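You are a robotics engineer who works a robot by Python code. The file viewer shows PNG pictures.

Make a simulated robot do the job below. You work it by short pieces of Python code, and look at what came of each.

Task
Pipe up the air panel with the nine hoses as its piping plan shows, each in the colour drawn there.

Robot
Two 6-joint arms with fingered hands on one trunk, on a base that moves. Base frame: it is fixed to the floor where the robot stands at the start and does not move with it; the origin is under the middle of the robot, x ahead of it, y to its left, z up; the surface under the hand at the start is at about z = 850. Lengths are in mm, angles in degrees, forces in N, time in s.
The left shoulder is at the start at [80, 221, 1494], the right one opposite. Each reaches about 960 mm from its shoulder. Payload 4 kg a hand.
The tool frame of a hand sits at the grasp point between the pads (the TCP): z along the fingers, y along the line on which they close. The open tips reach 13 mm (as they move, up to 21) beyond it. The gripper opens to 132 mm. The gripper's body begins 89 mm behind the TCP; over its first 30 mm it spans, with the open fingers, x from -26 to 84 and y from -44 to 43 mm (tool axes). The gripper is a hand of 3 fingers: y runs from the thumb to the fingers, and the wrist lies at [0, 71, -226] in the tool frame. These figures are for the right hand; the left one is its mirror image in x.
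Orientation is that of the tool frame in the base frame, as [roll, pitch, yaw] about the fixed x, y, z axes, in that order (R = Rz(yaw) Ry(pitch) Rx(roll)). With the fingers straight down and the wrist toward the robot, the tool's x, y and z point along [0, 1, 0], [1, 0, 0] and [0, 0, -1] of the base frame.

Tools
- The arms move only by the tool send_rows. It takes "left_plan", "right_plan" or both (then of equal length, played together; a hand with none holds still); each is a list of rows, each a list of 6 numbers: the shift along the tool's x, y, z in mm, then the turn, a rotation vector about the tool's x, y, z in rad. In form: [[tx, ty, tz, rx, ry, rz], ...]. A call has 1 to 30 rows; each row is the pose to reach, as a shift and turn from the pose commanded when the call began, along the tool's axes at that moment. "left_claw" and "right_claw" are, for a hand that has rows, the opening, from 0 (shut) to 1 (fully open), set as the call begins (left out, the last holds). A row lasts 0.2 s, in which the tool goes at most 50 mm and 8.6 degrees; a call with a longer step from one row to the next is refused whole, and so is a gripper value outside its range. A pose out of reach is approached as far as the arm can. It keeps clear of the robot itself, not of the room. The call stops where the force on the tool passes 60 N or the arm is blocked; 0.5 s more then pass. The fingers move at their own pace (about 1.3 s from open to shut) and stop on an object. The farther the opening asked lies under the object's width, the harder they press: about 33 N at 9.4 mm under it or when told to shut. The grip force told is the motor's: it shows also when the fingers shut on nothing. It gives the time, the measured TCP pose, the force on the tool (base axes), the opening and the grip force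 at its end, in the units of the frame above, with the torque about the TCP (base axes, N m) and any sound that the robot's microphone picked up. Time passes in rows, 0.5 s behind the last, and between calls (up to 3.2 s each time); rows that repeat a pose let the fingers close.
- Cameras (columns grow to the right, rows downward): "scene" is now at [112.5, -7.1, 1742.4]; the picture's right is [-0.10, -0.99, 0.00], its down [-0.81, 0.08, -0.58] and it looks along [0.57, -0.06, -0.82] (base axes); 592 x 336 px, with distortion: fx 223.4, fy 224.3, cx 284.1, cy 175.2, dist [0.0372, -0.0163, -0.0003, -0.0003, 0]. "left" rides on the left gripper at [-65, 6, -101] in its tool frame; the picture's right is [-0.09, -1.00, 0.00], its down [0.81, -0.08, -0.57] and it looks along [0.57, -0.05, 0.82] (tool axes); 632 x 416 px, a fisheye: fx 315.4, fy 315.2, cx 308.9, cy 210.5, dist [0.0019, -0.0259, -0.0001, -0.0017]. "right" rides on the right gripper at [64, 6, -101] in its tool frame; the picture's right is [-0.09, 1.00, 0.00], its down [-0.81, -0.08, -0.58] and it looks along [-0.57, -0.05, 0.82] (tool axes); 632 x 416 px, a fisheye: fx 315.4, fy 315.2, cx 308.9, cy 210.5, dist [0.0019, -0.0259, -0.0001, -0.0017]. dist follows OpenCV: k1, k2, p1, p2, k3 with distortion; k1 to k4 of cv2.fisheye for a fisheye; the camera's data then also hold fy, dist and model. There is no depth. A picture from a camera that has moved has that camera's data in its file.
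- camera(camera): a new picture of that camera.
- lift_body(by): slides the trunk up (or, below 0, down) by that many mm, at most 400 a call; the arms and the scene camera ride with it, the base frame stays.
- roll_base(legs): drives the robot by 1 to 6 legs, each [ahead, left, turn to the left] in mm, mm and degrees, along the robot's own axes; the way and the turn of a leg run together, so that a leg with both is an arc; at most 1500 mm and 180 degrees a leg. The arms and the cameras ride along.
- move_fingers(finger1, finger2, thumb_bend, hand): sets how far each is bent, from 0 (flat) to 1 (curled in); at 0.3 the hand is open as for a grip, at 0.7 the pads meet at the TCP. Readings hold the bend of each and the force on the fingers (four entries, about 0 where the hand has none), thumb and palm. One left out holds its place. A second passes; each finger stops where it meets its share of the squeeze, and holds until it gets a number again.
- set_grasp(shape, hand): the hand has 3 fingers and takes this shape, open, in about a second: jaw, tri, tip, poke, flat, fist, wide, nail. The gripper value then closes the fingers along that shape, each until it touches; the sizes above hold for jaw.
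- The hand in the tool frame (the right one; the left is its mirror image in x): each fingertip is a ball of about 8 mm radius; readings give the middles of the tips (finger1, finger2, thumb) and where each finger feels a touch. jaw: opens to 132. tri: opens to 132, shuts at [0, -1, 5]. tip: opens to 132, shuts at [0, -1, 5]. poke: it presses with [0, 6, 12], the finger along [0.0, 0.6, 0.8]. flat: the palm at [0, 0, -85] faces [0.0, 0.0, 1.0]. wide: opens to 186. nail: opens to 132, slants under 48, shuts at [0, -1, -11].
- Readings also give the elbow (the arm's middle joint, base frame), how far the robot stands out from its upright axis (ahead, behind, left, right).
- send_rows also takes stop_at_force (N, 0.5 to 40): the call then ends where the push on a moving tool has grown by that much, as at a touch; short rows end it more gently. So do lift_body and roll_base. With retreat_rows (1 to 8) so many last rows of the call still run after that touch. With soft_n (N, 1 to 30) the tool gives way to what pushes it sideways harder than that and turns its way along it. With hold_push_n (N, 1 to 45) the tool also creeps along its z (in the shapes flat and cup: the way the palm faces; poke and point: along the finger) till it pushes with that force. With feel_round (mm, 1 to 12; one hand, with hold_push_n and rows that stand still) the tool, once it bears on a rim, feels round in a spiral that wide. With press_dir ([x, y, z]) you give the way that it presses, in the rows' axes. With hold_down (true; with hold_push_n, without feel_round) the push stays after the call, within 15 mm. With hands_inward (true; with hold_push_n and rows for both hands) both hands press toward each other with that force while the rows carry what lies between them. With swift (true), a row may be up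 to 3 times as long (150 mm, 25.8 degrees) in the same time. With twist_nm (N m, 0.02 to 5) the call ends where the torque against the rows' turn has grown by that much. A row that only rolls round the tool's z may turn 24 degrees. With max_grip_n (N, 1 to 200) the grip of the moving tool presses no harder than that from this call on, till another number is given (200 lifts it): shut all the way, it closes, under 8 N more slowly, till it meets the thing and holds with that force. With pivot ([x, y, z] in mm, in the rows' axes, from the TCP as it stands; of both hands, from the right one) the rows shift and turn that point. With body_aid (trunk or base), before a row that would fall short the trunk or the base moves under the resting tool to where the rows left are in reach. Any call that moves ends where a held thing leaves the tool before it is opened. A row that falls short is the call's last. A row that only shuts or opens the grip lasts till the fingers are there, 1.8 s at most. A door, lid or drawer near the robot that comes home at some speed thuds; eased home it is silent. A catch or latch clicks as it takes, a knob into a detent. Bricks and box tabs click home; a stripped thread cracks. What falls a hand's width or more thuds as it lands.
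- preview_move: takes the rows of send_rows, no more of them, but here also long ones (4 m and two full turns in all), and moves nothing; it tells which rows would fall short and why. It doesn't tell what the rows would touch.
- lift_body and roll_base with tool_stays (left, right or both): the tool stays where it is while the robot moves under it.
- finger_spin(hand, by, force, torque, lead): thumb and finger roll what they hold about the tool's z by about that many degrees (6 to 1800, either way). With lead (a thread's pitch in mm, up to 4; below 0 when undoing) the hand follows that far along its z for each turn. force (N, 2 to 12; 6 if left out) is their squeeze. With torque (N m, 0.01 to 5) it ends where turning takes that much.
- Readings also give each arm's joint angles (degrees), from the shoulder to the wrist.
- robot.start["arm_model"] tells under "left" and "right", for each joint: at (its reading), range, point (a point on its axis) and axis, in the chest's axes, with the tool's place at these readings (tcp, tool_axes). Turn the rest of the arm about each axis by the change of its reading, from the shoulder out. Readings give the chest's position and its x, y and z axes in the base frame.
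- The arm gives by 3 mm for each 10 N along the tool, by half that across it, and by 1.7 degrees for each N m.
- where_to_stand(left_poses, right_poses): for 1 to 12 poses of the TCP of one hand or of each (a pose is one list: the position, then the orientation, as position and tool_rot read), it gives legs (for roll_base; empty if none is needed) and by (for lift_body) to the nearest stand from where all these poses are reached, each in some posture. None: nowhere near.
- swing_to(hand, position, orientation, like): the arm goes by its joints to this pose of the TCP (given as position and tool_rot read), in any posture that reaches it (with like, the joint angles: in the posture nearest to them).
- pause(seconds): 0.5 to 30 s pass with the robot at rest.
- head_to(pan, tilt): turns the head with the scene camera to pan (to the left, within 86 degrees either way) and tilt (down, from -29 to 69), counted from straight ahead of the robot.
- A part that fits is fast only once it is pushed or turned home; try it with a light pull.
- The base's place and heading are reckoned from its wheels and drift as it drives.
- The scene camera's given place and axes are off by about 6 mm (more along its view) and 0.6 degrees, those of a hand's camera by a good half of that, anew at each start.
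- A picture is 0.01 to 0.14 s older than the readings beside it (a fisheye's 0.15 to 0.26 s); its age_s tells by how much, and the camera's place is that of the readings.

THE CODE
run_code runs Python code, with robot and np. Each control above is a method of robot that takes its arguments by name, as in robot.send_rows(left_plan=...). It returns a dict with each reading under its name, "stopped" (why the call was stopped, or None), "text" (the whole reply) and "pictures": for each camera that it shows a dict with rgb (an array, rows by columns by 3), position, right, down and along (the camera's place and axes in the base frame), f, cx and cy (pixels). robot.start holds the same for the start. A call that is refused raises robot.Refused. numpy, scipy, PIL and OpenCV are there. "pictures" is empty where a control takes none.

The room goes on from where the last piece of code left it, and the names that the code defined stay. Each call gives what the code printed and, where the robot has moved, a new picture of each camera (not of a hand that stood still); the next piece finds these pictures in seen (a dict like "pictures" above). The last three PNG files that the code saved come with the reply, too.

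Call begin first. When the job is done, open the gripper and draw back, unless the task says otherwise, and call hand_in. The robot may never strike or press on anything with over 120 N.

Request:
begin()

```text
The code runs in /workdir/runs/start0.
time_s: 0.0
left_position: [728.5, 220.1, 988.1]
left_tool_rot: [151.4, 0.1, 90.0]
left_ft_force: [0.0, 0.4, 0.6]
left_wrist_torque: [0.0, 0.03, 0.01]
left_grip_width: 131.8
left_grasp_force: 0.1
left_shape: jaw
left_bend: [0.3, 0.3, 0.3]
left_finger forces: [0.0, 0.0, 0.1, 0.0, 0.0, 0.0]
left_fingertips: [[-12.4, 74.1, 5.1], [12.0, 75.0, 4.7], [-0.1, -75.0, 4.0]]
left_joint angles: [0.0, 36.5, 0.0, 60.9, 0.0, -108.6, 0.0]
left_elbow: [335.2, 223.2, 1215.0]
right_position: [672.1, -140.7, 984.9]
right_tool_rot: [-179.9, 0.0, 90.1]
right_ft_force: [0.5, 0.3, -0.2]
right_wrist_torque: [-0.01, 0.0, -0.03]
right_grip_width: 132.0
right_grasp_force: 0.0
right_shape: jaw
right_bend: [0.3, 0.3, 0.3]
right_finger forces: [0.1, 0.0, 0.0, 0.1, 0.1, 0.0]
right_fingertips: [[12.1, 74.7, 4.3], [-12.0, 74.0, 5.7], [0.0, -74.7, 4.1]]
right_joint angles: [-7.0, 59.0, 0.0, 16.8, 4.9, -115.5, 7.5]
right_elbow: [418.1, -178.9, 1332.0]
trunk travel left (down, up): [-747.0, 93.0]
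robot x, y, heading: [2.0, 0.6, 0.1]
stands out: [807.0, 290.0, 293.0, 300.0]
chest position: [5.2, 0.9, 1493.3]
chest axes: [[1.0, 0.0, -0.0039], [0.0, 1.0, -0.0002], [0.0039, 0.0002, 1.0]]
head pan, tilt: [-5.7, 54.5]
at 0 s; pictures: scene, right, left
```

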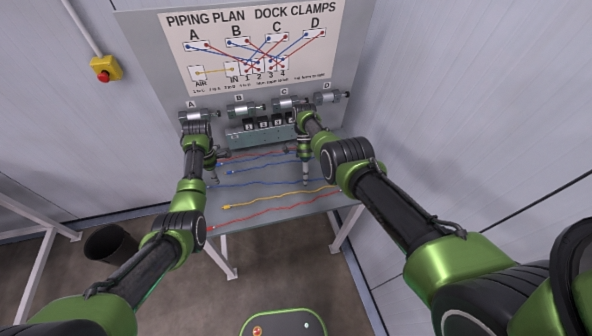

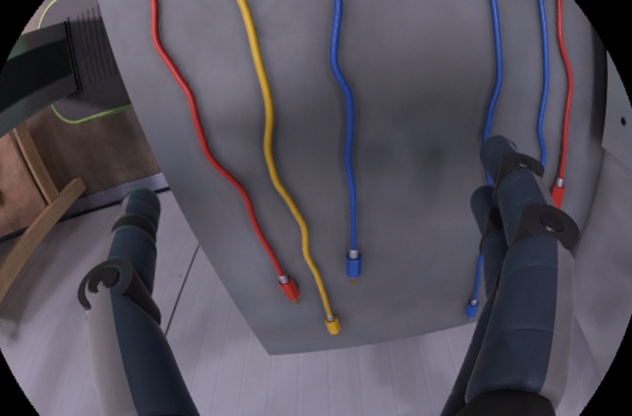

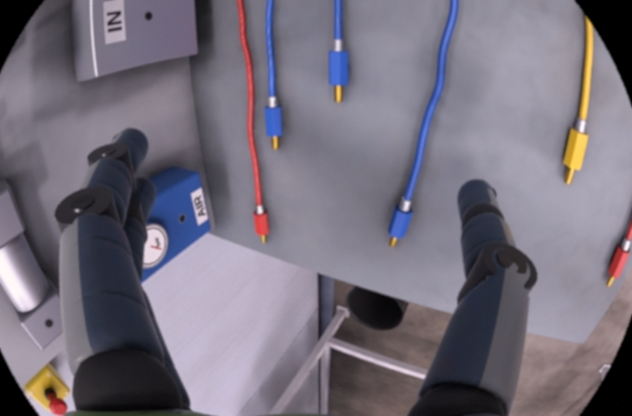

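```python
import numpy as np, cv2, time
from PIL import Image
s=robot.start
print(s.keys())
for k,v in s['pictures'].items():
    print(k,{a:(b if a!='rgb' else b.shape) for a,b in v.items()})
print(s['arm_model'])
im=s['pictures']['scene']['rgb']
Image.fromarray(im[0:240,130:400]).resize((1350,1200),Image.LANCZOS).save('a.png')
```

```text
dict_keys(['stopped', 'text', 'time_s', 'left_position', 'left_tool_rot', 'left_ft_force', 'left_wrist_torque', 'left_grip_width', 'left_grasp_force', 'left_shape', 'left_bend', 'left_finger forces', 'left_fingertips', 'left_joint angles', 'left_elbow', 'right_position', 'right_tool_rot', 'right_ft_force', 'right_wrist_torque', 'right_grip_width', 'right_grasp_force', 'right_shape', 'right_bend', 'right_finger forces', 'right_fingertips', 'right_joint angles', 'right_elbow', 'trunk travel left (down, up)', 'robot x, y, heading', 'stands out', 'chest position', 'chest axes', 'head pan, tilt', 'pictures', 'arm_model'])
scene {'position': array([ 112.5,   -7.1, 1742.4]), 'right': array([-9.97e-02, -9.95e-01,  6.00e-04]), 'down': array([-0.8126,  0.081 , -0.5771]), 'along': array([ 0.5742, -0.058 , -0.8167]), 'f': 223.4, 'cx': 284.1, 'cy': 175.2, 'fy': 224.3, 'dist': array([ 0.0372, -0.0163, -0.0003, -0.0003,  0.    ]), 'model': 'radial', 'age_s': 0.087, 'rgb': (336, 592, 3)}
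right {'position': array([ 678. ,  -74.8, 1086.1]), 'right': array([ 0.9957, -0.0927, -0.003 ]), 'down': array([-0.074 , -0.8143,  0.5757]), 'along': array([-0.0557, -0.5729, -0.8177]), 'f': 315.4, 'cx': 308.9, 'cy': 210.5, 'fy': 315.2, 'dist': array([ 0.0019, -0.0259, -0.0001, -0.0017]), 'model': 'fisheye', 'age_s': 0.233, 'rgb': (416, 632, 3)}
left {'position': array([ 686.2,  156.1, 1080.3]), 'right': array([-0.8742, -0.0922, -0.4767]), 'down': array([-0.3416,  0.8146,  0.4688]), 'along': array([ 0.3451,  0.5726, -0.7436]), 'f': 315.4, 'cx': 308.9, 'cy': 210.5, 'fy': 315.2, 'dist': array([ 0.0019, -0.0259, -0.0001, -0.0017]), 'model': 'fisheye', 'age_s': 0.192, 'rgb': (416, 632, 3)}
{'left': {'at': [0.0, 36.53, 0.0, 60.92, 0.0, -108.64, -0.01], 'range': [[-107.0, 107.0], [-66.0, 124.0], [0.0, 0.0], [2.0, 147.0], [-164.0, 164.0], [-115.0, 115.0], [-172.0, 172.0]], 'point': [[73.7, 220.5, 104.1], [74.1, 220.5, 0.5], [141.4, 220.5, -89.6], [328.9, 220.5, -277.3], [442.4, 220.5, -300.2], [672.9, 220.5, -269.2], [659.6, 220.5, -337.9]], 'axis': [[-0.0039, -0.0002, 1.0], [0.0, -1.0, -0.0002], [0.0, 0.0, 0.0], [0.0, -1.0, -0.0002], [-0.991, 0.0001, -0.1336], [0.0, -1.0, -0.0003], [0.1901, -0.0003, 0.9818]], 'slides': [False, False, False, False, False, False, False], 'tcp': [720.6, 220.6, -500.7], 'tool_axes': [[0.0001, 1.0, 0.0003], [0.8743, -0.0002, 0.4855], [0.4855, 0.0002, -0.8743]]}, 'right': {'at': [-6.98, 59.03, 0.0, 16.85, 4.95, -115.47, 7.51], 'range': [[-107.0, 107.0], [-66.0, 124.0], [0.0, 0.0], [2.0, 147.0], [-164.0, 164.0], [-115.0, 115.0], [-172.0, 172.0]], 'point': [[73.7, -221.2, 104.0], [74.1, -221.2, 0.4], [170.1, -209.4, -57.1], [413.3, -179.7, -158.7], [509.7, -167.9, -221.8], [733.8, -140.4, -277.7], [689.1, -140.4, -331.5]], 'axis': [[0.0039, 0.0002, -1.0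], [0.1216, -0.9926, 0.0002], [0.0, 0.0, 0.0], [0.1216, -0.9926, 0.0002], [0.9635, 0.118, -0.2401], [0.1006, -0.9914, -0.0835], [-0.6382, 0.0001, -0.7699]], 'slides': [False, False, False, False, False, False, False], 'tcp': [664.4, -140.4, -503.7], 'tool_axes': [[0.0001, 1.0, 0.0001], [1.0, -0.0001, 0.006], [0.006, 0.0001, -1.0]]}}
at 0 s; pictures: a.png
```

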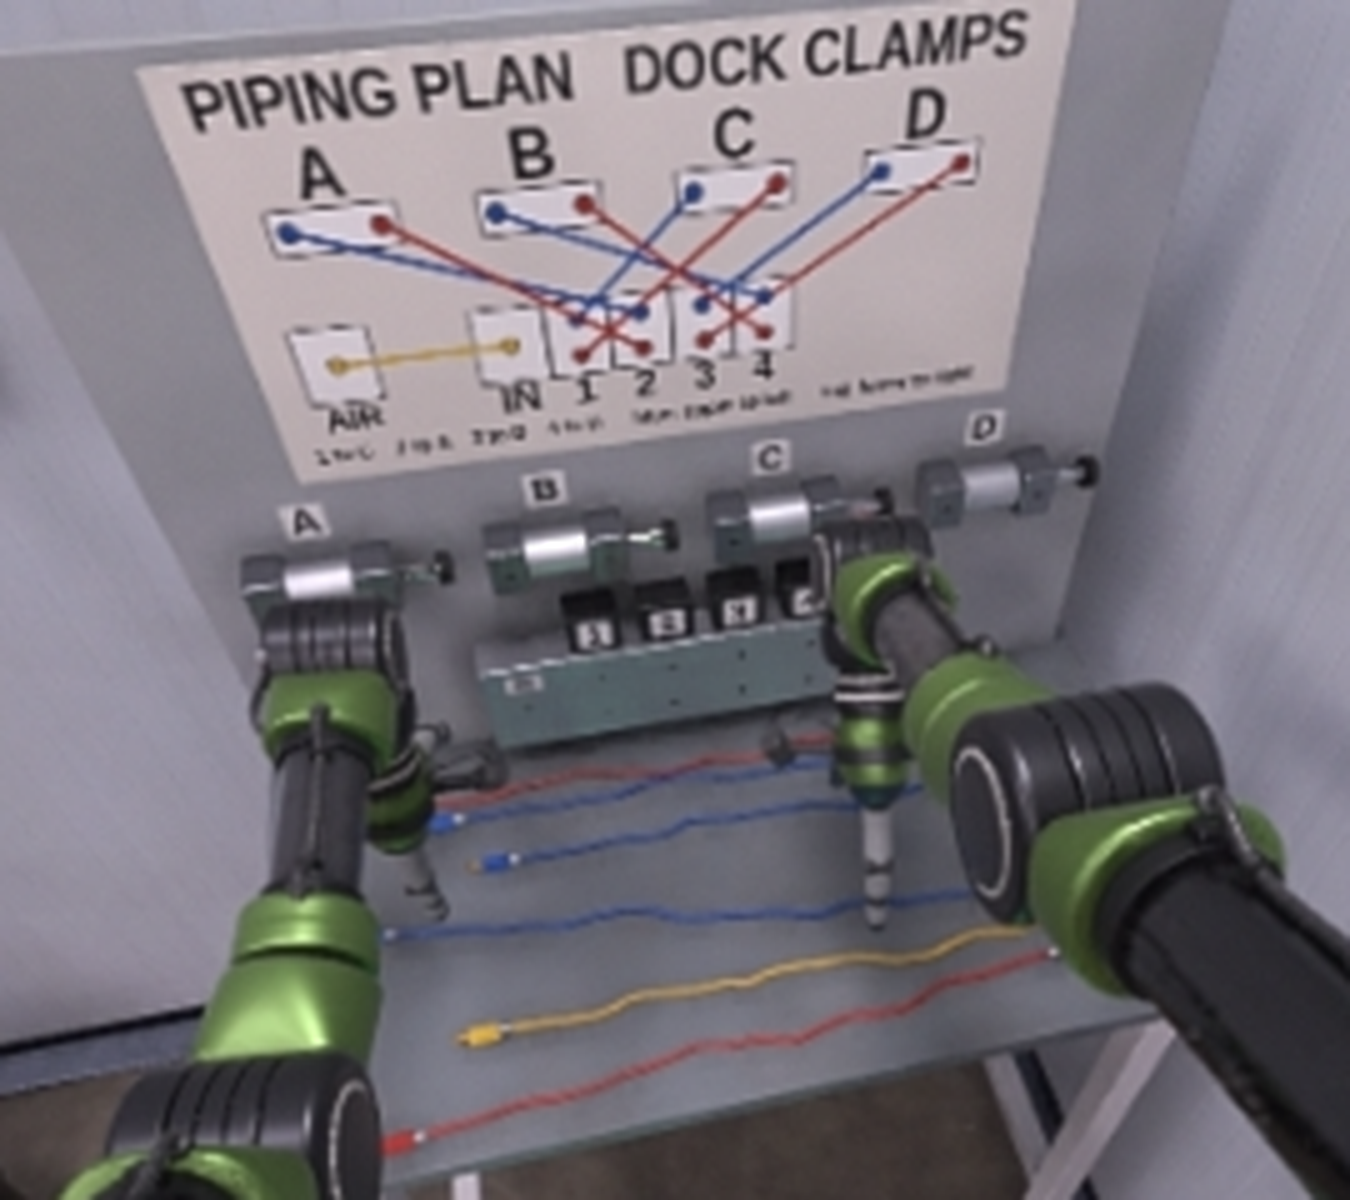

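```python
lib = r'''
import numpy as np, cv2, time, pickle
from PIL import Image, ImageDraw
from scipy.spatial.transform import Rotation as Rot
np.set_printoptions(precision=2,suppress=True,linewidth=160)
def R_of(rpy): return Rot.from_euler('xyz',rpy,degrees=True).as_matrix()
def rpy_of(R): return Rot.from_matrix(R).as_euler('xyz',degrees=True)
def unit(v):
    v=np.array(v,float); return v/np.linalg.norm(v)
def camR(c):
    M=np.array([c['right'],c['down'],c['along']],float).T
    U,_,Vt=np.linalg.svd(M); return U@Vt
def Kof(c): return np.array([[c['f'],0,c['cx']],[0,c.get('fy',c['f']),c['cy']],[0,0,1.]])
def rays(c,uv):
    uv=np.array(uv,float).reshape(-1,2)
    if c['model']=='fisheye':
        x=(uv[:,0]-c['cx'])/c['f']; y=(uv[:,1]-c['cy'])/c['fy']
        td=np.hypot(x,y); k=c['dist']; th=td.copy()
        for _ in range(20):
            f=th*(1+k[0]*th**2+k[1]*th**4+k[2]*th**6+k[3]*th**8)-td
            df=1+3*k[0]*th**2+5*k[1]*th**4+7*k[2]*th**6+9*k[3]*th**8
            th=th-f/df
        s=np.sin(th)/np.maximum(td,1e-9)
        d=np.stack([x*s,y*s,np.cos(th)],1)
    else:
        p=cv2.undistortPoints(uv.reshape(-1,1,2),Kof(c),np.array(c['dist'],float)).reshape(-1,2)
        d=np.c_[p,np.ones(len(p))]; d/=np.linalg.norm(d,axis=1)[:,None]
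    return d@camR(c).T
def proj(c,P):
    P=np.array(P,float).reshape(-1,3)
    q=(P-c['position'])@camR(c)
    k=c['dist']
    if c['model']=='fisheye':
        r=np.hypot(q[:,0],q[:,1]); th=np.arctan2(r,q[:,2])
        td=th*(1+k[0]*th**2+k[1]*th**4+k[2]*th**6+k[3]*th**8)
        s=td/np.maximum(r,1e-9)
        return np.stack([c['cx']+c['f']*q[:,0]*s,c['cy']+c['fy']*q[:,1]*s],1)
    x=q[:,0]/q[:,2]; y=q[:,1]/q[:,2]; r2=x*x+y*y
    g=1+k[0]*r2+k[1]*r2**2+k[4]*r2**3
    xd=x*g+2*k[2]*x*y+k[3]*(r2+2*x*x); yd=y*g+k[2]*(r2+2*y*y)+2*k[3]*x*y
    return np.stack([c['cx']+c['f']*xd,c['cy']+c['fy']*yd],1)
def onplane(c,uv,p0,n):
    d=rays(c,uv); n=np.array(n,float)
    t=((np.array(p0,float)-c['position'])@n)/(d@n)
    return c['position']+d*t[:,None]
def onz(c,uv,z): return onplane(c,uv,[0,0,z],[0,0,1])
def tri(obs):
    A=np.zeros((3,3)); b=np.zeros(3)
    for c,uv in obs:
        d=rays(c,uv)[0]; M=np.eye(3)-np.outer(d,d); A+=M; b+=M@c['position']
    P=np.linalg.solve(A,b)
    return P,[float(np.round(np.linalg.norm(proj(c,P)[0]-uv),2)) for c,uv in obs]
def crop(c,box,sc,name=None,grid=None,marks=None):
    im=c['rgb'] if isinstance(c,dict) else c
    x0,y0,x1,y1=[int(v) for v in box]
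    I=Image.fromarray(im).crop((x0,y0,x1,y1)).resize((int((x1-x0)*sc),int((y1-y0)*sc)),Image.BICUBIC)
    D=ImageDraw.Draw(I)
    if grid:
        for x in range((x0//grid+1)*grid,x1,grid):
            X=(x-x0+.5)*sc; D.line([X,0,X,8],fill=(255,255,0)); D.text((X+2,8),str(x),fill=(255,255,0))
        for y in range((y0//grid+1)*grid,y1,grid):
            Y=(y-y0+.5)*sc; D.line([0,Y,8,Y],fill=(255,255,0)); D.text((10,Y-4),str(y),fill=(255,255,0))
    if marks is not None:
        for u,v in np.array(marks).reshape(-1,2):
            X=(u-x0+.5)*sc; Y=(v-y0+.5)*sc
            D.line([X-6,Y,X-2,Y],fill=(0,255,0)); D.line([X+2,Y,X+6,Y],fill=(0,255,0))
            D.line([X,Y-6,X,Y-2],fill=(0,255,0)); D.line([X,Y+2,X,Y+6],fill=(0,255,0))
    if name: I.save(name)
    return I
def tile(ims,name,cols=2):
    ims=[Image.fromarray(i) if isinstance(i,np.ndarray) else i for i in ims]
    w=max(i.width for i in ims); h=max(i.height for i in ims); rows=(len(ims)+cols-1)//cols
    T=Image.new('RGB',(w*cols,h*rows))
    for k,i in enumerate(ims): T.paste(i,((k%cols)*w,(k//cols)*h))
    T.save(name)
'''
open('lib.py','w').write(lib); exec(lib)
pics=[]
for pan,tilt in [(-5,35),(50,45),(-55,45),(0,69)]:
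    robot.head_to(pan=pan,tilt=tilt)
    r=robot.camera(camera='scene'); pics.append(r['pictures']['scene'])
tile([crop(p,(0,0,592,336),1.5) for p in pics],'a.png')
print(r['text'])
```

```text
taken
at 7 s; pictures: scene, a.png
```

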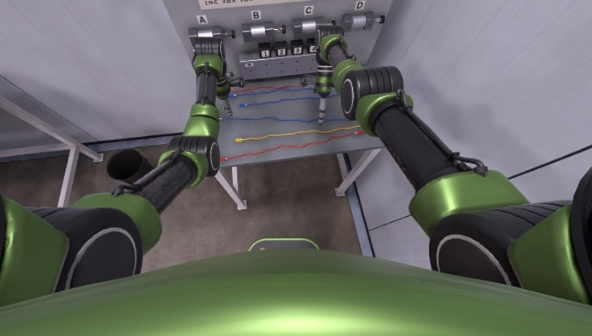

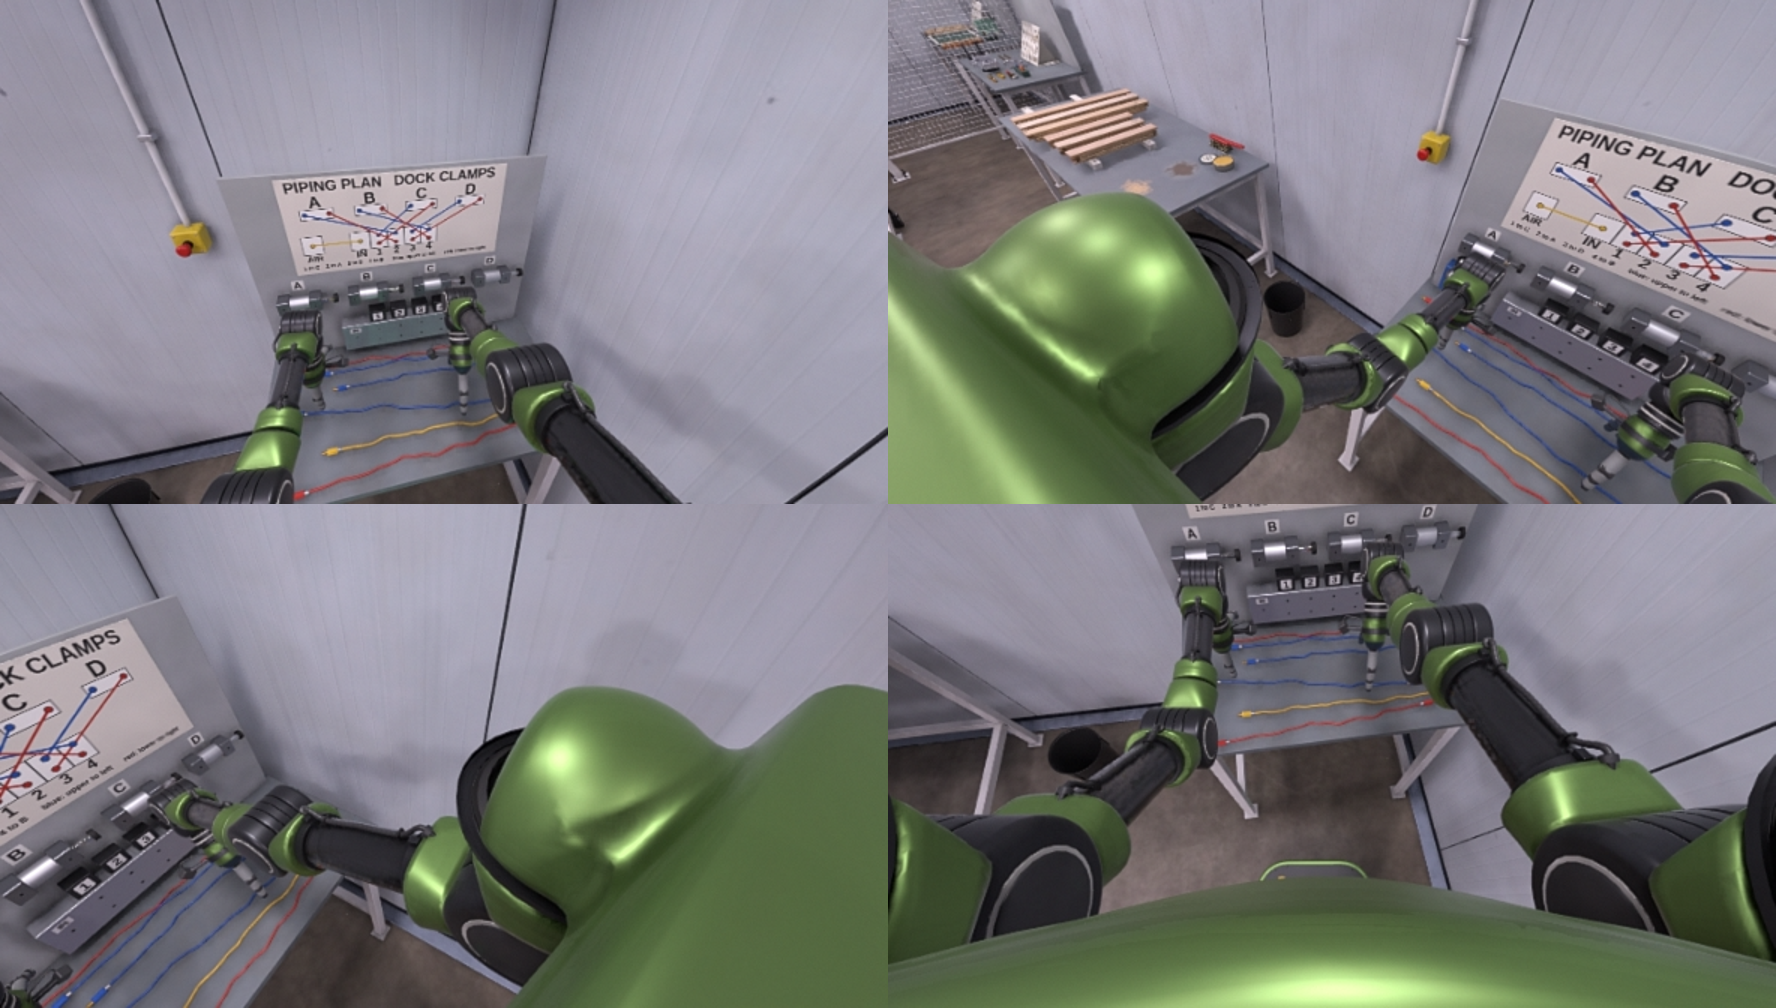

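```python
P0=s['pictures']
crop(P0['left'],(0,0,632,416),2.2,'a.png',grid=50)
crop(P0['right'],(0,0,632,416),2.2,'b.png',grid=50)
crop(pics[3],(150,0,420,200),5,'c.png',grid=20)
print(onz(P0['left'],[(190,58),(212,232),(583,342),(262,222),(274,122),(339,68),(401,222),(576,148),(619,262)],850))
print(onz(P0['right'],[(268,354),(150,150),(289,290),(333,326),(354,266),(471,310),(558,195)],850))
```

```text
[[950.37 201.88 850.  ]
 [932.89 427.76 850.  ]
 [458.57 363.87 850.  ]
 [849.2  372.85 850.  ]
 [838.01 253.03 850.  ]
 [781.29 193.5  850.  ]
 [704.57 308.56 850.  ]
 [590.79 194.1  850.  ]
 [492.53 262.36 850.  ]]
[[ 575.25 -500.4   850.  ]
 [ 527.69 -162.13  850.  ]
 [ 628.89 -349.08  850.  ]
 [ 676.27 -428.51  850.  ]
 [ 703.05 -316.63  850.  ]
 [ 872.69 -431.03  850.  ]
 [ 945.13 -244.4   850.  ]]
at 7 s; pictures: a.png, b.png, c.png
```

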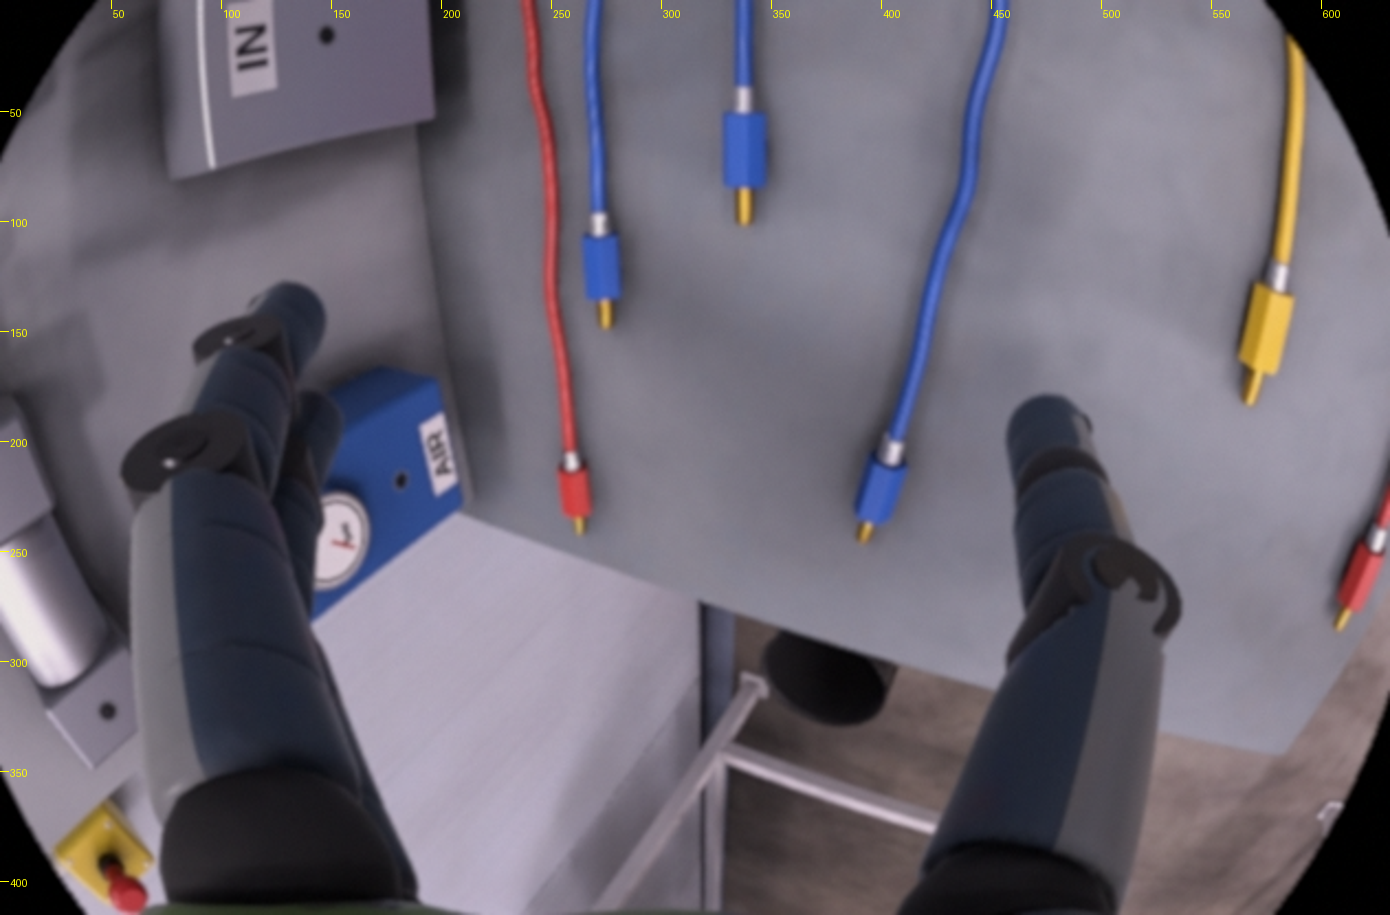

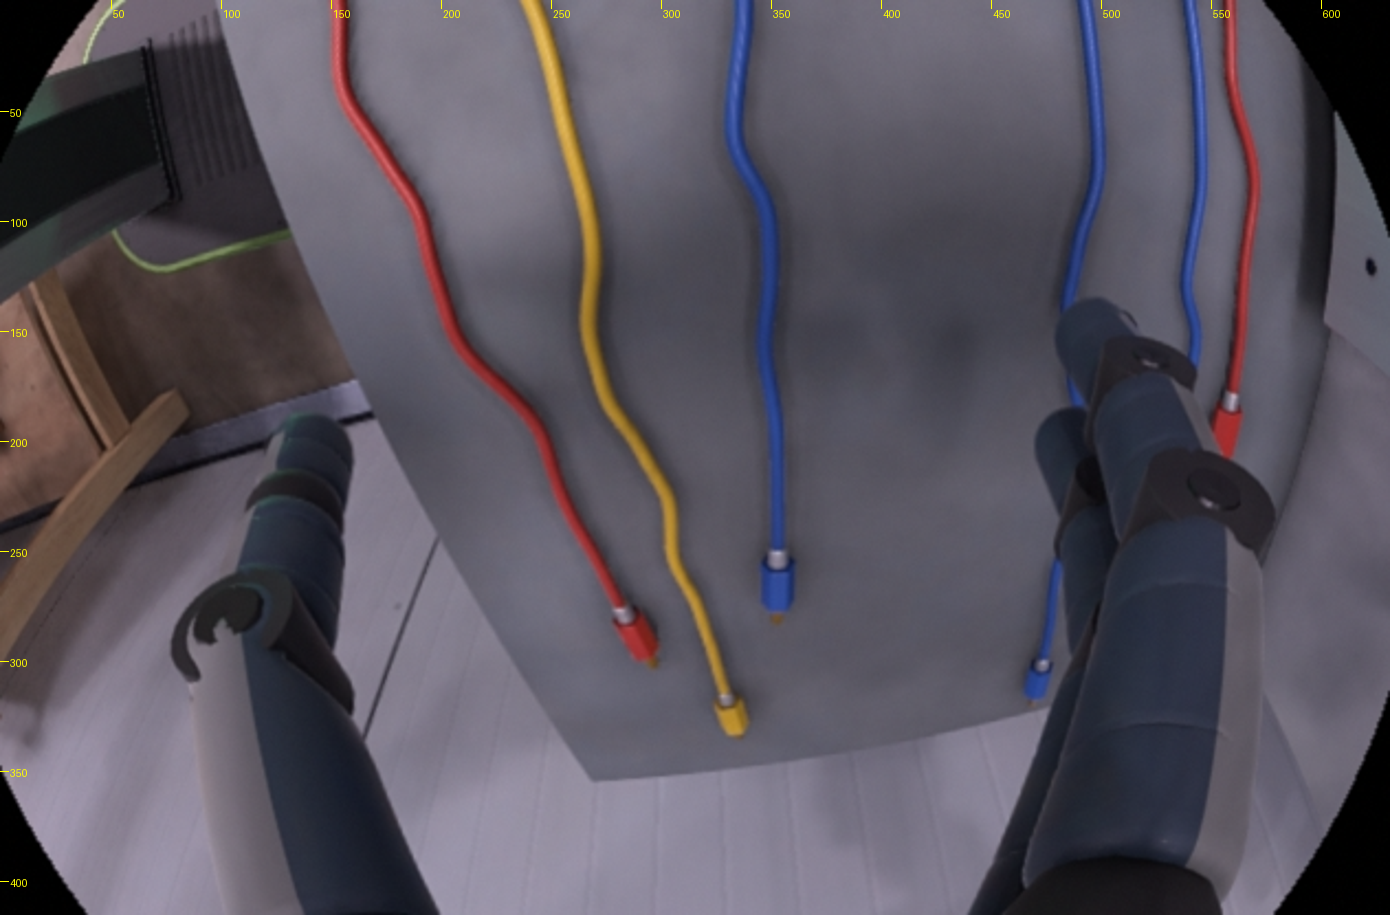

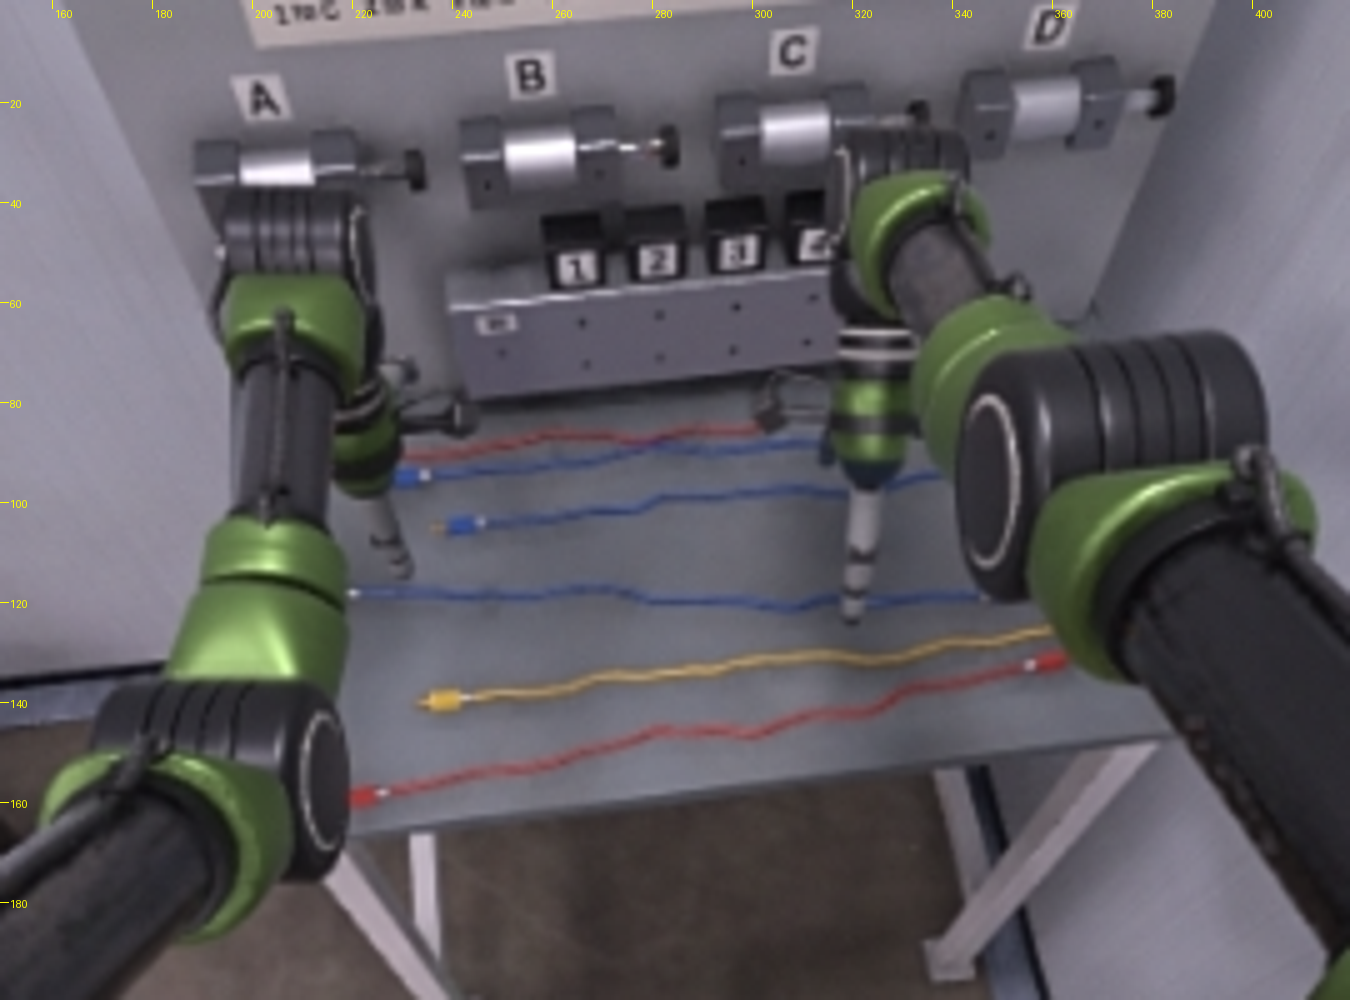

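```python
pics2=[]
for pan,tilt in [(86,15),(-86,15),(45,15),(0,0)]:
    robot.head_to(pan=pan,tilt=tilt)
    r=robot.camera(camera='scene'); pics2.append(r['pictures']['scene'])
tile([crop(p,(0,0,592,336),1.6) for p in pics2],'a.png')
crop(pics[1],(0,0,300,200),5,'b.png')
```

```text
at 16 s; pictures: scene, a.png, b.png
```

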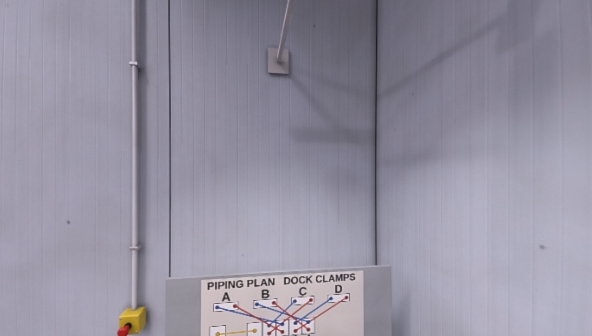

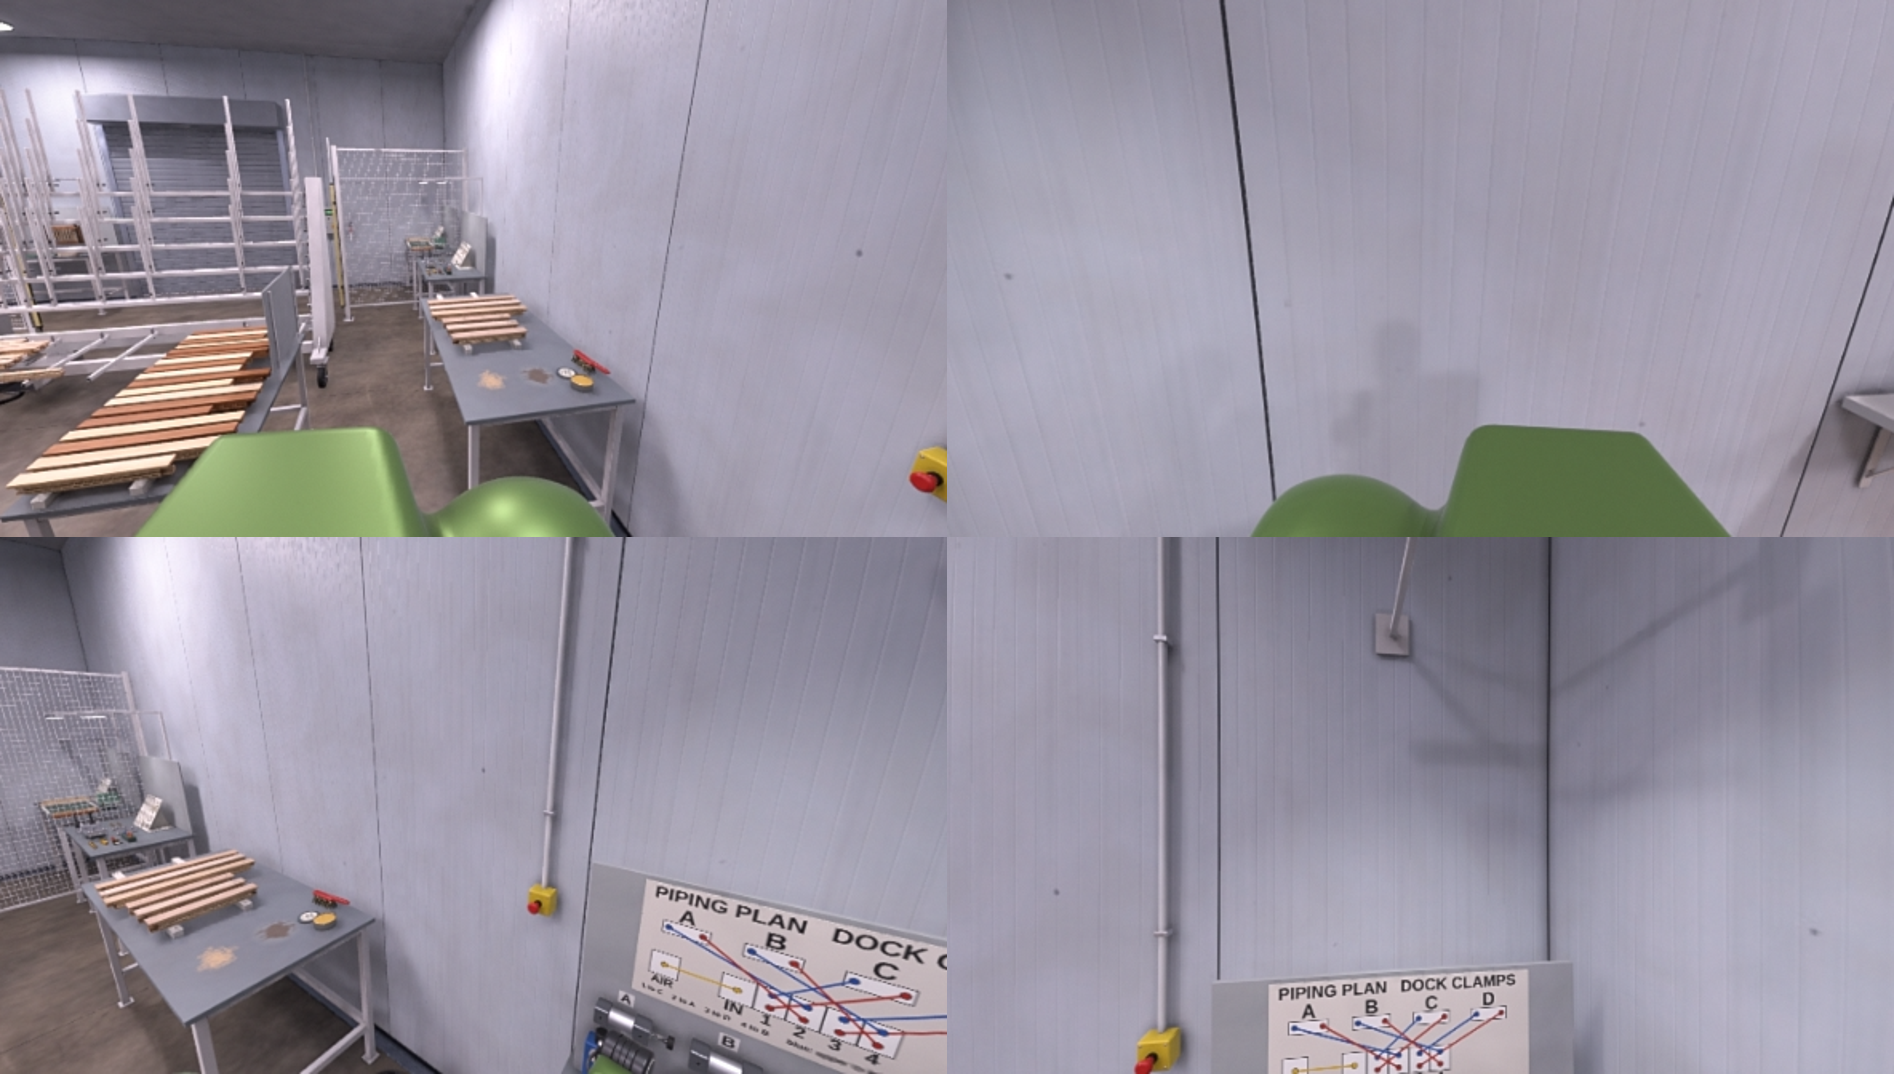

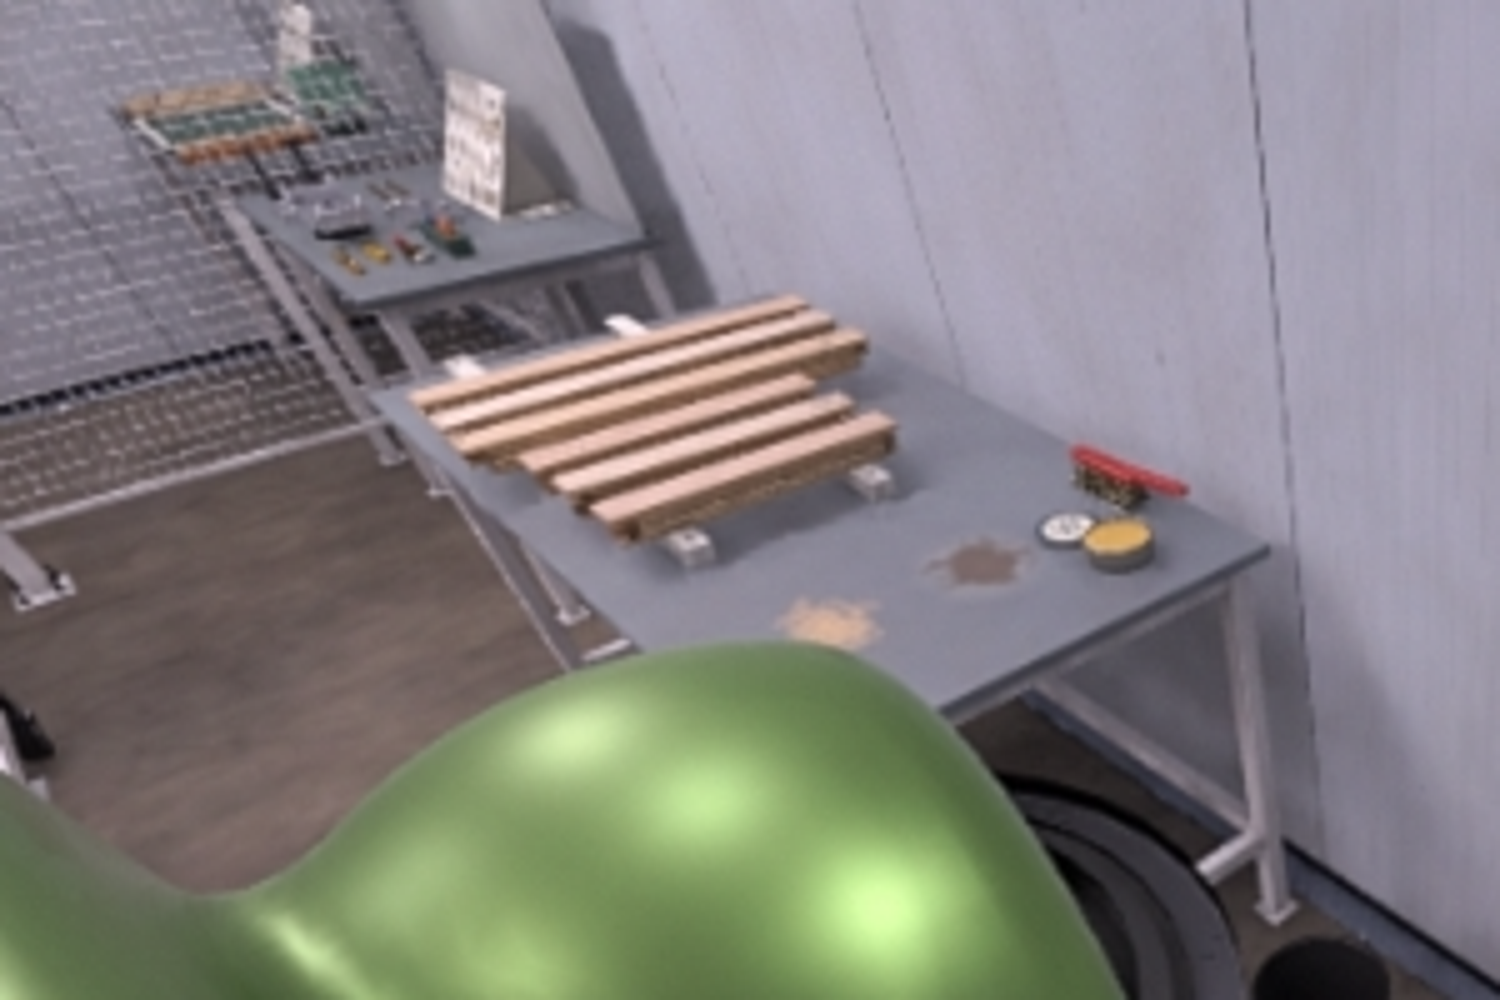

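```python
lib2 = r'''
S={}
def upd(r):
    for k,v in r.items():
        if k not in('pictures',): S[k]=v
    return r
def pose(h): return np.array(S[h+'_position'],float),R_of(S[h+'_tool_rot'])
def rows_to(p0,R0,way,step=45,astep=8):
    rows=[]; pa,Ra=p0,R0
    for p,R in way:
        p=np.array(p,float)
        rv=Rot.from_matrix(Ra.T@R).as_rotvec()
        n=int(max(1,np.ceil(np.linalg.norm(p-pa)/step),np.ceil(np.degrees(np.linalg.norm(rv))/astep)))
        for i in range(1,n+1):
            pi=pa+(p-pa)*i/n; Ri=Ra@Rot.from_rotvec(rv*i/n).as_matrix()
            rows.append((pi,Ri))
        pa,Ra=p,R
    return rows
def rel(p0,R0,rows):
    return [[float(x) for x in np.r_[R0.T@(p-p0),Rot.from_matrix(R0.T@R).as_rotvec()]] for p,R in rows]
def brief(h):
    return f"{h} p={np.array(S[h+'_position'])} rot={np.array(S[h+'_tool_rot'])} F={np.array(S[h+'_ft_force'])} w={S[h+'_grip_width']} g={S[h+'_grasp_force']} q={np.round(S[h+'_joint angles']).astype(int)} stop={S.get('stopped')}"
def path(h,way,claw=None,step=45,astep=8,hold=0,quiet=False,**kw):
    p0,R0=pose(h)
    rows=rows_to(p0,R0,way,step,astep); rows+= [rows[-1]]*hold
    while rows:
        chunk,rows=rows[:30],rows[30:]
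        a={h+'_plan':rel(p0,R0,chunk)}
        if claw is not None: a[h+'_claw']=claw
        r=upd(robot.send_rows(**a,**kw))
        if r['stopped']: break
        p0,R0=chunk[-1]
    if not quiet or r['stopped']: print(brief(h))
    return r
def go(h,p,R=None,**kw):
    if R is None: R=pose(h)[1]
    return path(h,[(p,R)],**kw)
def prev(h,way):
    p0,R0=pose(h)
    return robot.preview_move(**{h+'_plan':rel(p0,R0,way)})['text']
def cam(n): return robot.camera(camera=n)['pictures'][n]
'''
open('lib2.py','w').write(lib2); exec(lib2)
r=upd(robot.head_to(pan=0,tilt=50)); print(r['text'])
Rl=R_of([140,0,90])
print(prev('left',[([480,330,1100],Rl)]))
print(prev('right',[([480,-300,1100],Rl)]))
```

```text
time_s: 17.4
left_position: [728.3, 220.0, 987.8]
left_tool_rot: [151.5, 0.1, 89.9]
left_ft_force: [-0.5, -0.5, -0.6]
left_wrist_torque: [-0.02, 0.0, -0.01]
left_grip_width: 131.8
left_grasp_force: 0.0
left_shape: jaw
left_bend: [0.3, 0.3, 0.3]
left_finger forces: [0.0, 0.0, 0.0, 0.2, 0.0, 0.0]
left_fingertips: [[-12.4, 74.1, 5.1], [12.0, 75.0, 4.7], [-0.1, -75.0, 4.0]]
left_joint angles: [0.0, 36.5, 0.0, 61.1, 0.0, -108.8, 0.0]
left_elbow: [334.0, 224.3, 1212.4]
right_position: [672.4, -140.7, 984.6]
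right_tool_rot: [-179.8, 0.0, 90.1]
right_ft_force: [-0.3, 0.1, -0.1]
right_wrist_torque: [0.01, -0.01, 0.03]
right_grip_width: 132.0
right_grasp_force: 0.0
right_shape: jaw
right_bend: [0.3, 0.3, 0.3]
right_finger forces: [0.1, 0.0, 0.0, 0.1, 0.1, 0.0]
right_fingertips: [[12.1, 74.7, 4.3], [-12.0, 74.0, 5.7], [0.0, -74.7, 4.1]]
right_joint angles: [-7.0, 59.3, 0.0, 16.4, 4.9, -115.3, 7.5]
right_elbow: [419.9, -178.7, 1335.3]
trunk travel left (down, up): [-747.0, 93.0]
robot x, y, heading: [2.0, 0.6, 0.1]
stands out: [807.0, 290.0, 293.0, 300.0]
chest position: [6.3, 1.1, 1492.9]
chest axes: [[1.0, 0.0, -0.004], [0.0, 1.0, -0.0002], [0.004, 0.0002, 1.0]]
head pan, tilt: [0.0, 49.9]
left hand would fall short: row 1 (row 1: joint 5 at its end (1 is at the shoulder); short by 241.0 mm and 10.0 degrees; no clear posture reaches the last pose from here; it does with the base -300.0 mm ahead and 0.0 to the left; it does with the tool turned by [8.0, -11.0, 7.0] degrees about the base axes; with body_aid the robot looks for a place from which the rows are in reach)
left fingertips at the last pose, as now bent (base frame): [[538.0, 318.0, 1144.0], [538.0, 342.0, 1144.0], [423.0, 330.0, 1049.0]]
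right hand would fall short: row 1 (row 1: joint 5 at its end (1 is at the shoulder); short by 275.0 mm and 41.0 degrees; no clear posture reaches the last pose from here; it does with the base -212.0 mm ahead and 212.0 to the left; it does with the tool turned by [0.0, -15.0, 0.0] degrees about the base axes; with body_aid the robot looks for a place from which the rows are in reach)
right fingertips at the last pose, as now bent (base frame): [[535.0, -288.0, 1146.0], [534.0, -312.0, 1146.0], [420.0, -299.0, 1051.0]]
at 17 s; pictures: scene
```

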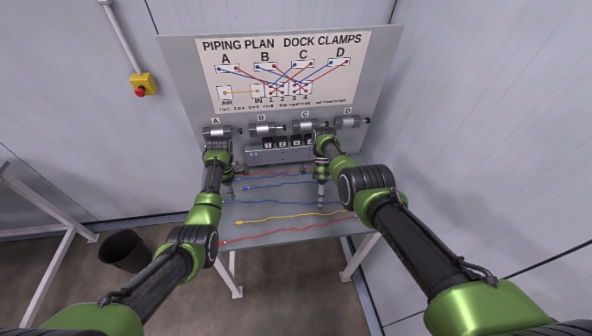

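```python
lib3 = r'''
from scipy.optimize import least_squares
AM=robot.start['arm_model']
JI=[0,1,3,4,5,6]
def chest(): return np.array(S['chest position'],float),np.array(S['chest axes'],float).T
def _rod(a,t):
    K=np.array([[0,-a[2],a[1]],[a[2],0,-a[0]],[-a[1],a[0],0]])
    return np.eye(3)+np.sin(t)*K+(1-np.cos(t))*K@K
_AM={h:dict(at=np.array(AM[h]['at'])[JI],pt=np.array(AM[h]['point'])[JI],ax=np.array([unit(AM[h]['axis'][i]) for i in JI]),
     lo=np.array(AM[h]['range'])[JI,0],hi=np.array(AM[h]['range'])[JI,1],tcp=np.array(AM[h]['tcp']),R=np.array(AM[h]['tool_axes']).T) for h in('left','right')}
def fk(h,q,ch=None,full=False):
    m=_AM[h]; cp,cR=ch if ch is not None else chest()
    R=cR.copy(); t=cp.copy(); pts=[]; axs=[]
    for i in range(6):
        pts.append(R@m['pt'][i]+t); axs.append(R@m['ax'][i])
        Ri=_rod(m['ax'][i],np.radians(q[i]-m['at'][i]))
        t=t+R@(m['pt'][i]-Ri@m['pt'][i]); R=R@Ri
    p=R@m['tcp']+t; Rt=R@m['R']
    return (p,Rt,np.array(pts),np.array(axs)) if full else (p,Rt)
def qnow(h): return np.array(S[h+'_joint angles'],float)[JI]
def q7(q): return [float(q[0]),float(q[1]),0.0,float(q[2]),float(q[3]),float(q[4]),float(q[5])]
def ik(h,p,R,q0,ch=None,it=60,clip=True):
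    m=_AM[h]; q=np.array(q0,float)
    for _ in range(it):
        pp,RR,pts,axs=fk(h,q,ch,True)
        e=np.r_[p-pp,200*Rot.from_matrix(R@RR.T).as_rotvec()]
        if np.linalg.norm(e)<0.05: break
        J=np.c_[np.cross(axs,pp-pts),200*axs].T
        dq=np.degrees(np.linalg.solve(J.T@J+25*np.eye(6),J.T@e))
        dq*=min(1,25/np.abs(dq).max())
        q=q+dq
        if clip: q=np.clip(q,m['lo'],m['hi'])
    return q,np.linalg.norm(e)
def margin(h,q): 
    m=_AM[h]; return np.minimum(q-m['lo'],m['hi']-q).min()
def ikall(h,p,R,ch=None):
    out=[]
    for q5 in(-100,0,100):
      for q6 in(-60,60):
        for q7_ in(-100,100):
          q,e=ik(h,np.array(p,float),R,[0,30,60,q5,q6,q7_],ch)
          if e<1 and not any(np.abs(q-o).max()<2 for o in out): out.append(q)
    return sorted(out,key=lambda q:-margin(h,q))
'''
open('lib3.py','w').write(lib3); exec(lib3)
for h in('left','right'):
    p,R,pts,axs=fk(h,qnow(h),full=True); print(p,rpy_of(R),pose(h)[0]); print(pts)
```

```text
[724.69 221.62 990.03] [151.2   -0.01  90.  ] [728.3 220.  987.8]
[[  80.42  221.62 1596.66]
 [  80.4   221.6  1493.06]
 [ 333.94  221.54 1214.11]
 [ 447.41  221.54 1191.05]
 [ 677.96  221.55 1221.73]
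 [ 664.37  221.53 1153.09]]
[ 669.01 -139.34  987.17] [179.89   0.05  90.02] [ 672.4 -140.7  984.6]
[[  80.42 -220.08 1596.65]
 [  80.4  -220.1  1493.05]
 [ 419.7  -178.42 1334.19]
 [ 515.64 -166.63 1270.4 ]
 [ 739.33 -139.08 1212.89]
 [ 694.41 -139.15 1159.27]]
at 17 s; pictures: none, as the robot has not moved
```

```python
print(onz(P0['right'],[(80,185),(55,200),(20,125),(165,185),(100,200),(10,235)],0))
c=seen['scene']
print(onz(c,[(375,310),(362,270),(385,330),(345,278),(237,293),(100,236),(160,222)],0))
def Rtool(z,x):
    z=unit(z); x=np.array(x,float); x=unit(x-z*(x@z)); return np.array([x,np.cross(z,x),z]).T
for h,sg in(('left',1),('right',-1)):
  for nm,R in [('down,y back',R_of([180,0,-90])),('down,y fwd',R_of([180,0,90])),('down,x fwd',R_of([180,0,0])),('down,x back',R_of([180,0,180])),('fwd',Rtool([1,0,0],[0,1,0])),('fwd2',Rtool([1,0,0],[0,-1,0]))]:
    for p in([550,sg*200,870],[700,sg*200,870],[700,sg*200,1050]):
        print(h,nm,p,[ (np.round(q).astype(int).tolist()) for q in ikall(h,p,R)])
```

```text
[[ -495.83  -582.73     0.  ]
 [ -753.05  -642.89     0.  ]
 [ -805.27  -175.18     0.  ]
 [    1.64  -646.67     0.  ]
 [ -403.23  -681.44     0.  ]
 [-1543.95  -855.76     0.  ]]
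[[ 400.86 -611.01    0.  ]
 [ 656.3  -582.58    0.  ]
 [ 291.67 -645.56    0.  ]
 [ 599.63 -445.78    0.  ]
 [ 500.66  331.57    0.  ]
 [ 929.2  1506.49    0.  ]
 [1053.29 1067.16   -0.  ]]
left down,y back [550, 200, 870] []
left down,y back [700, 200, 870] []
left down,y back [700, 200, 1050] []
left down,y fwd [550, 200, 870] []
left down,y fwd [700, 200, 870] []
left down,y fwd [700, 200, 1050] []
left down,x fwd [550, 200, 870] [[-11, 16, 73, 141, 96, 99], [-11, 16, 73, -39, -96, -81]]
left down,x fwd [700, 200, 870] []
left down,x fwd [700, 200, 1050] [[-8, 43, 58, 139, 104, 89], [-8, 43, 58, -41, -104, -91]]
left down,x back [550, 200, 870] [[6, 15, 74, -140, 93, -95], [6, 15, 74, 40, -93, 85]]
left down,x back [700, 200, 870] []
left down,x back [700, 200, 1050] [[5, 42, 60, -139, 102, -85], [5, 42, 60, 41, -102, 95]]
left fwd [550, 200, 870] [[-5, -13, 78, -14, -16, 17]]
left fwd [700, 200, 870] [[-3, 11, 52, -11, -13, 13]]
left fwd [700, 200, 1050] [[-3, 2, 95, -3, -47, 4]]
left fwd2 [550, 200, 870] []
left fwd2 [700, 200, 870] []
left fwd2 [700, 200, 1050] []
right down,y back [550, -200, 870] []
right down,y back [700, -200, 870] []
right down,y back [700, -200, 1050] []
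right down,y fwd [550, -200, 870] []
right down,y fwd [700, -200, 870] []
right down,y fwd [700, -200, 1050] []
right down,x fwd [550, -200, 870] [[6, 15, 74, -140, 93, -95], [6, 15, 74, 40, -93, 85]]
right down,x fwd [700, -200, 870] []
right down,x fwd [700, -200, 1050] [[5, 42, 60, 41, -102, 94], [5, 42, 60, -139, 102, -86]]
right down,x back [550, -200, 870] [[-11, 16, 73, 141, 96, 99], [-11, 16, 73, -39, -96, -81]]
right down,x back [700, -200, 870] []
right down,x back [700, -200, 1050] [[-8, 43, 59, -41, -104, -91], [-8, 43, 59, 139, 104, 89]]
right fwd [550, -200, 870] [[-5, -13, 78, -14, -16, 16]]
right fwd [700, -200, 870] [[-3, 11, 52, -10, -13, 12]]
right fwd [700, -200, 1050] [[-3, 2, 95, -3, -47, 4]]
right fwd2 [550, -200, 870] []
right fwd2 [700, -200, 870] []
right fwd2 [700, -200, 1050] []
at 17 s; pictures: none, as the robot has not moved
```

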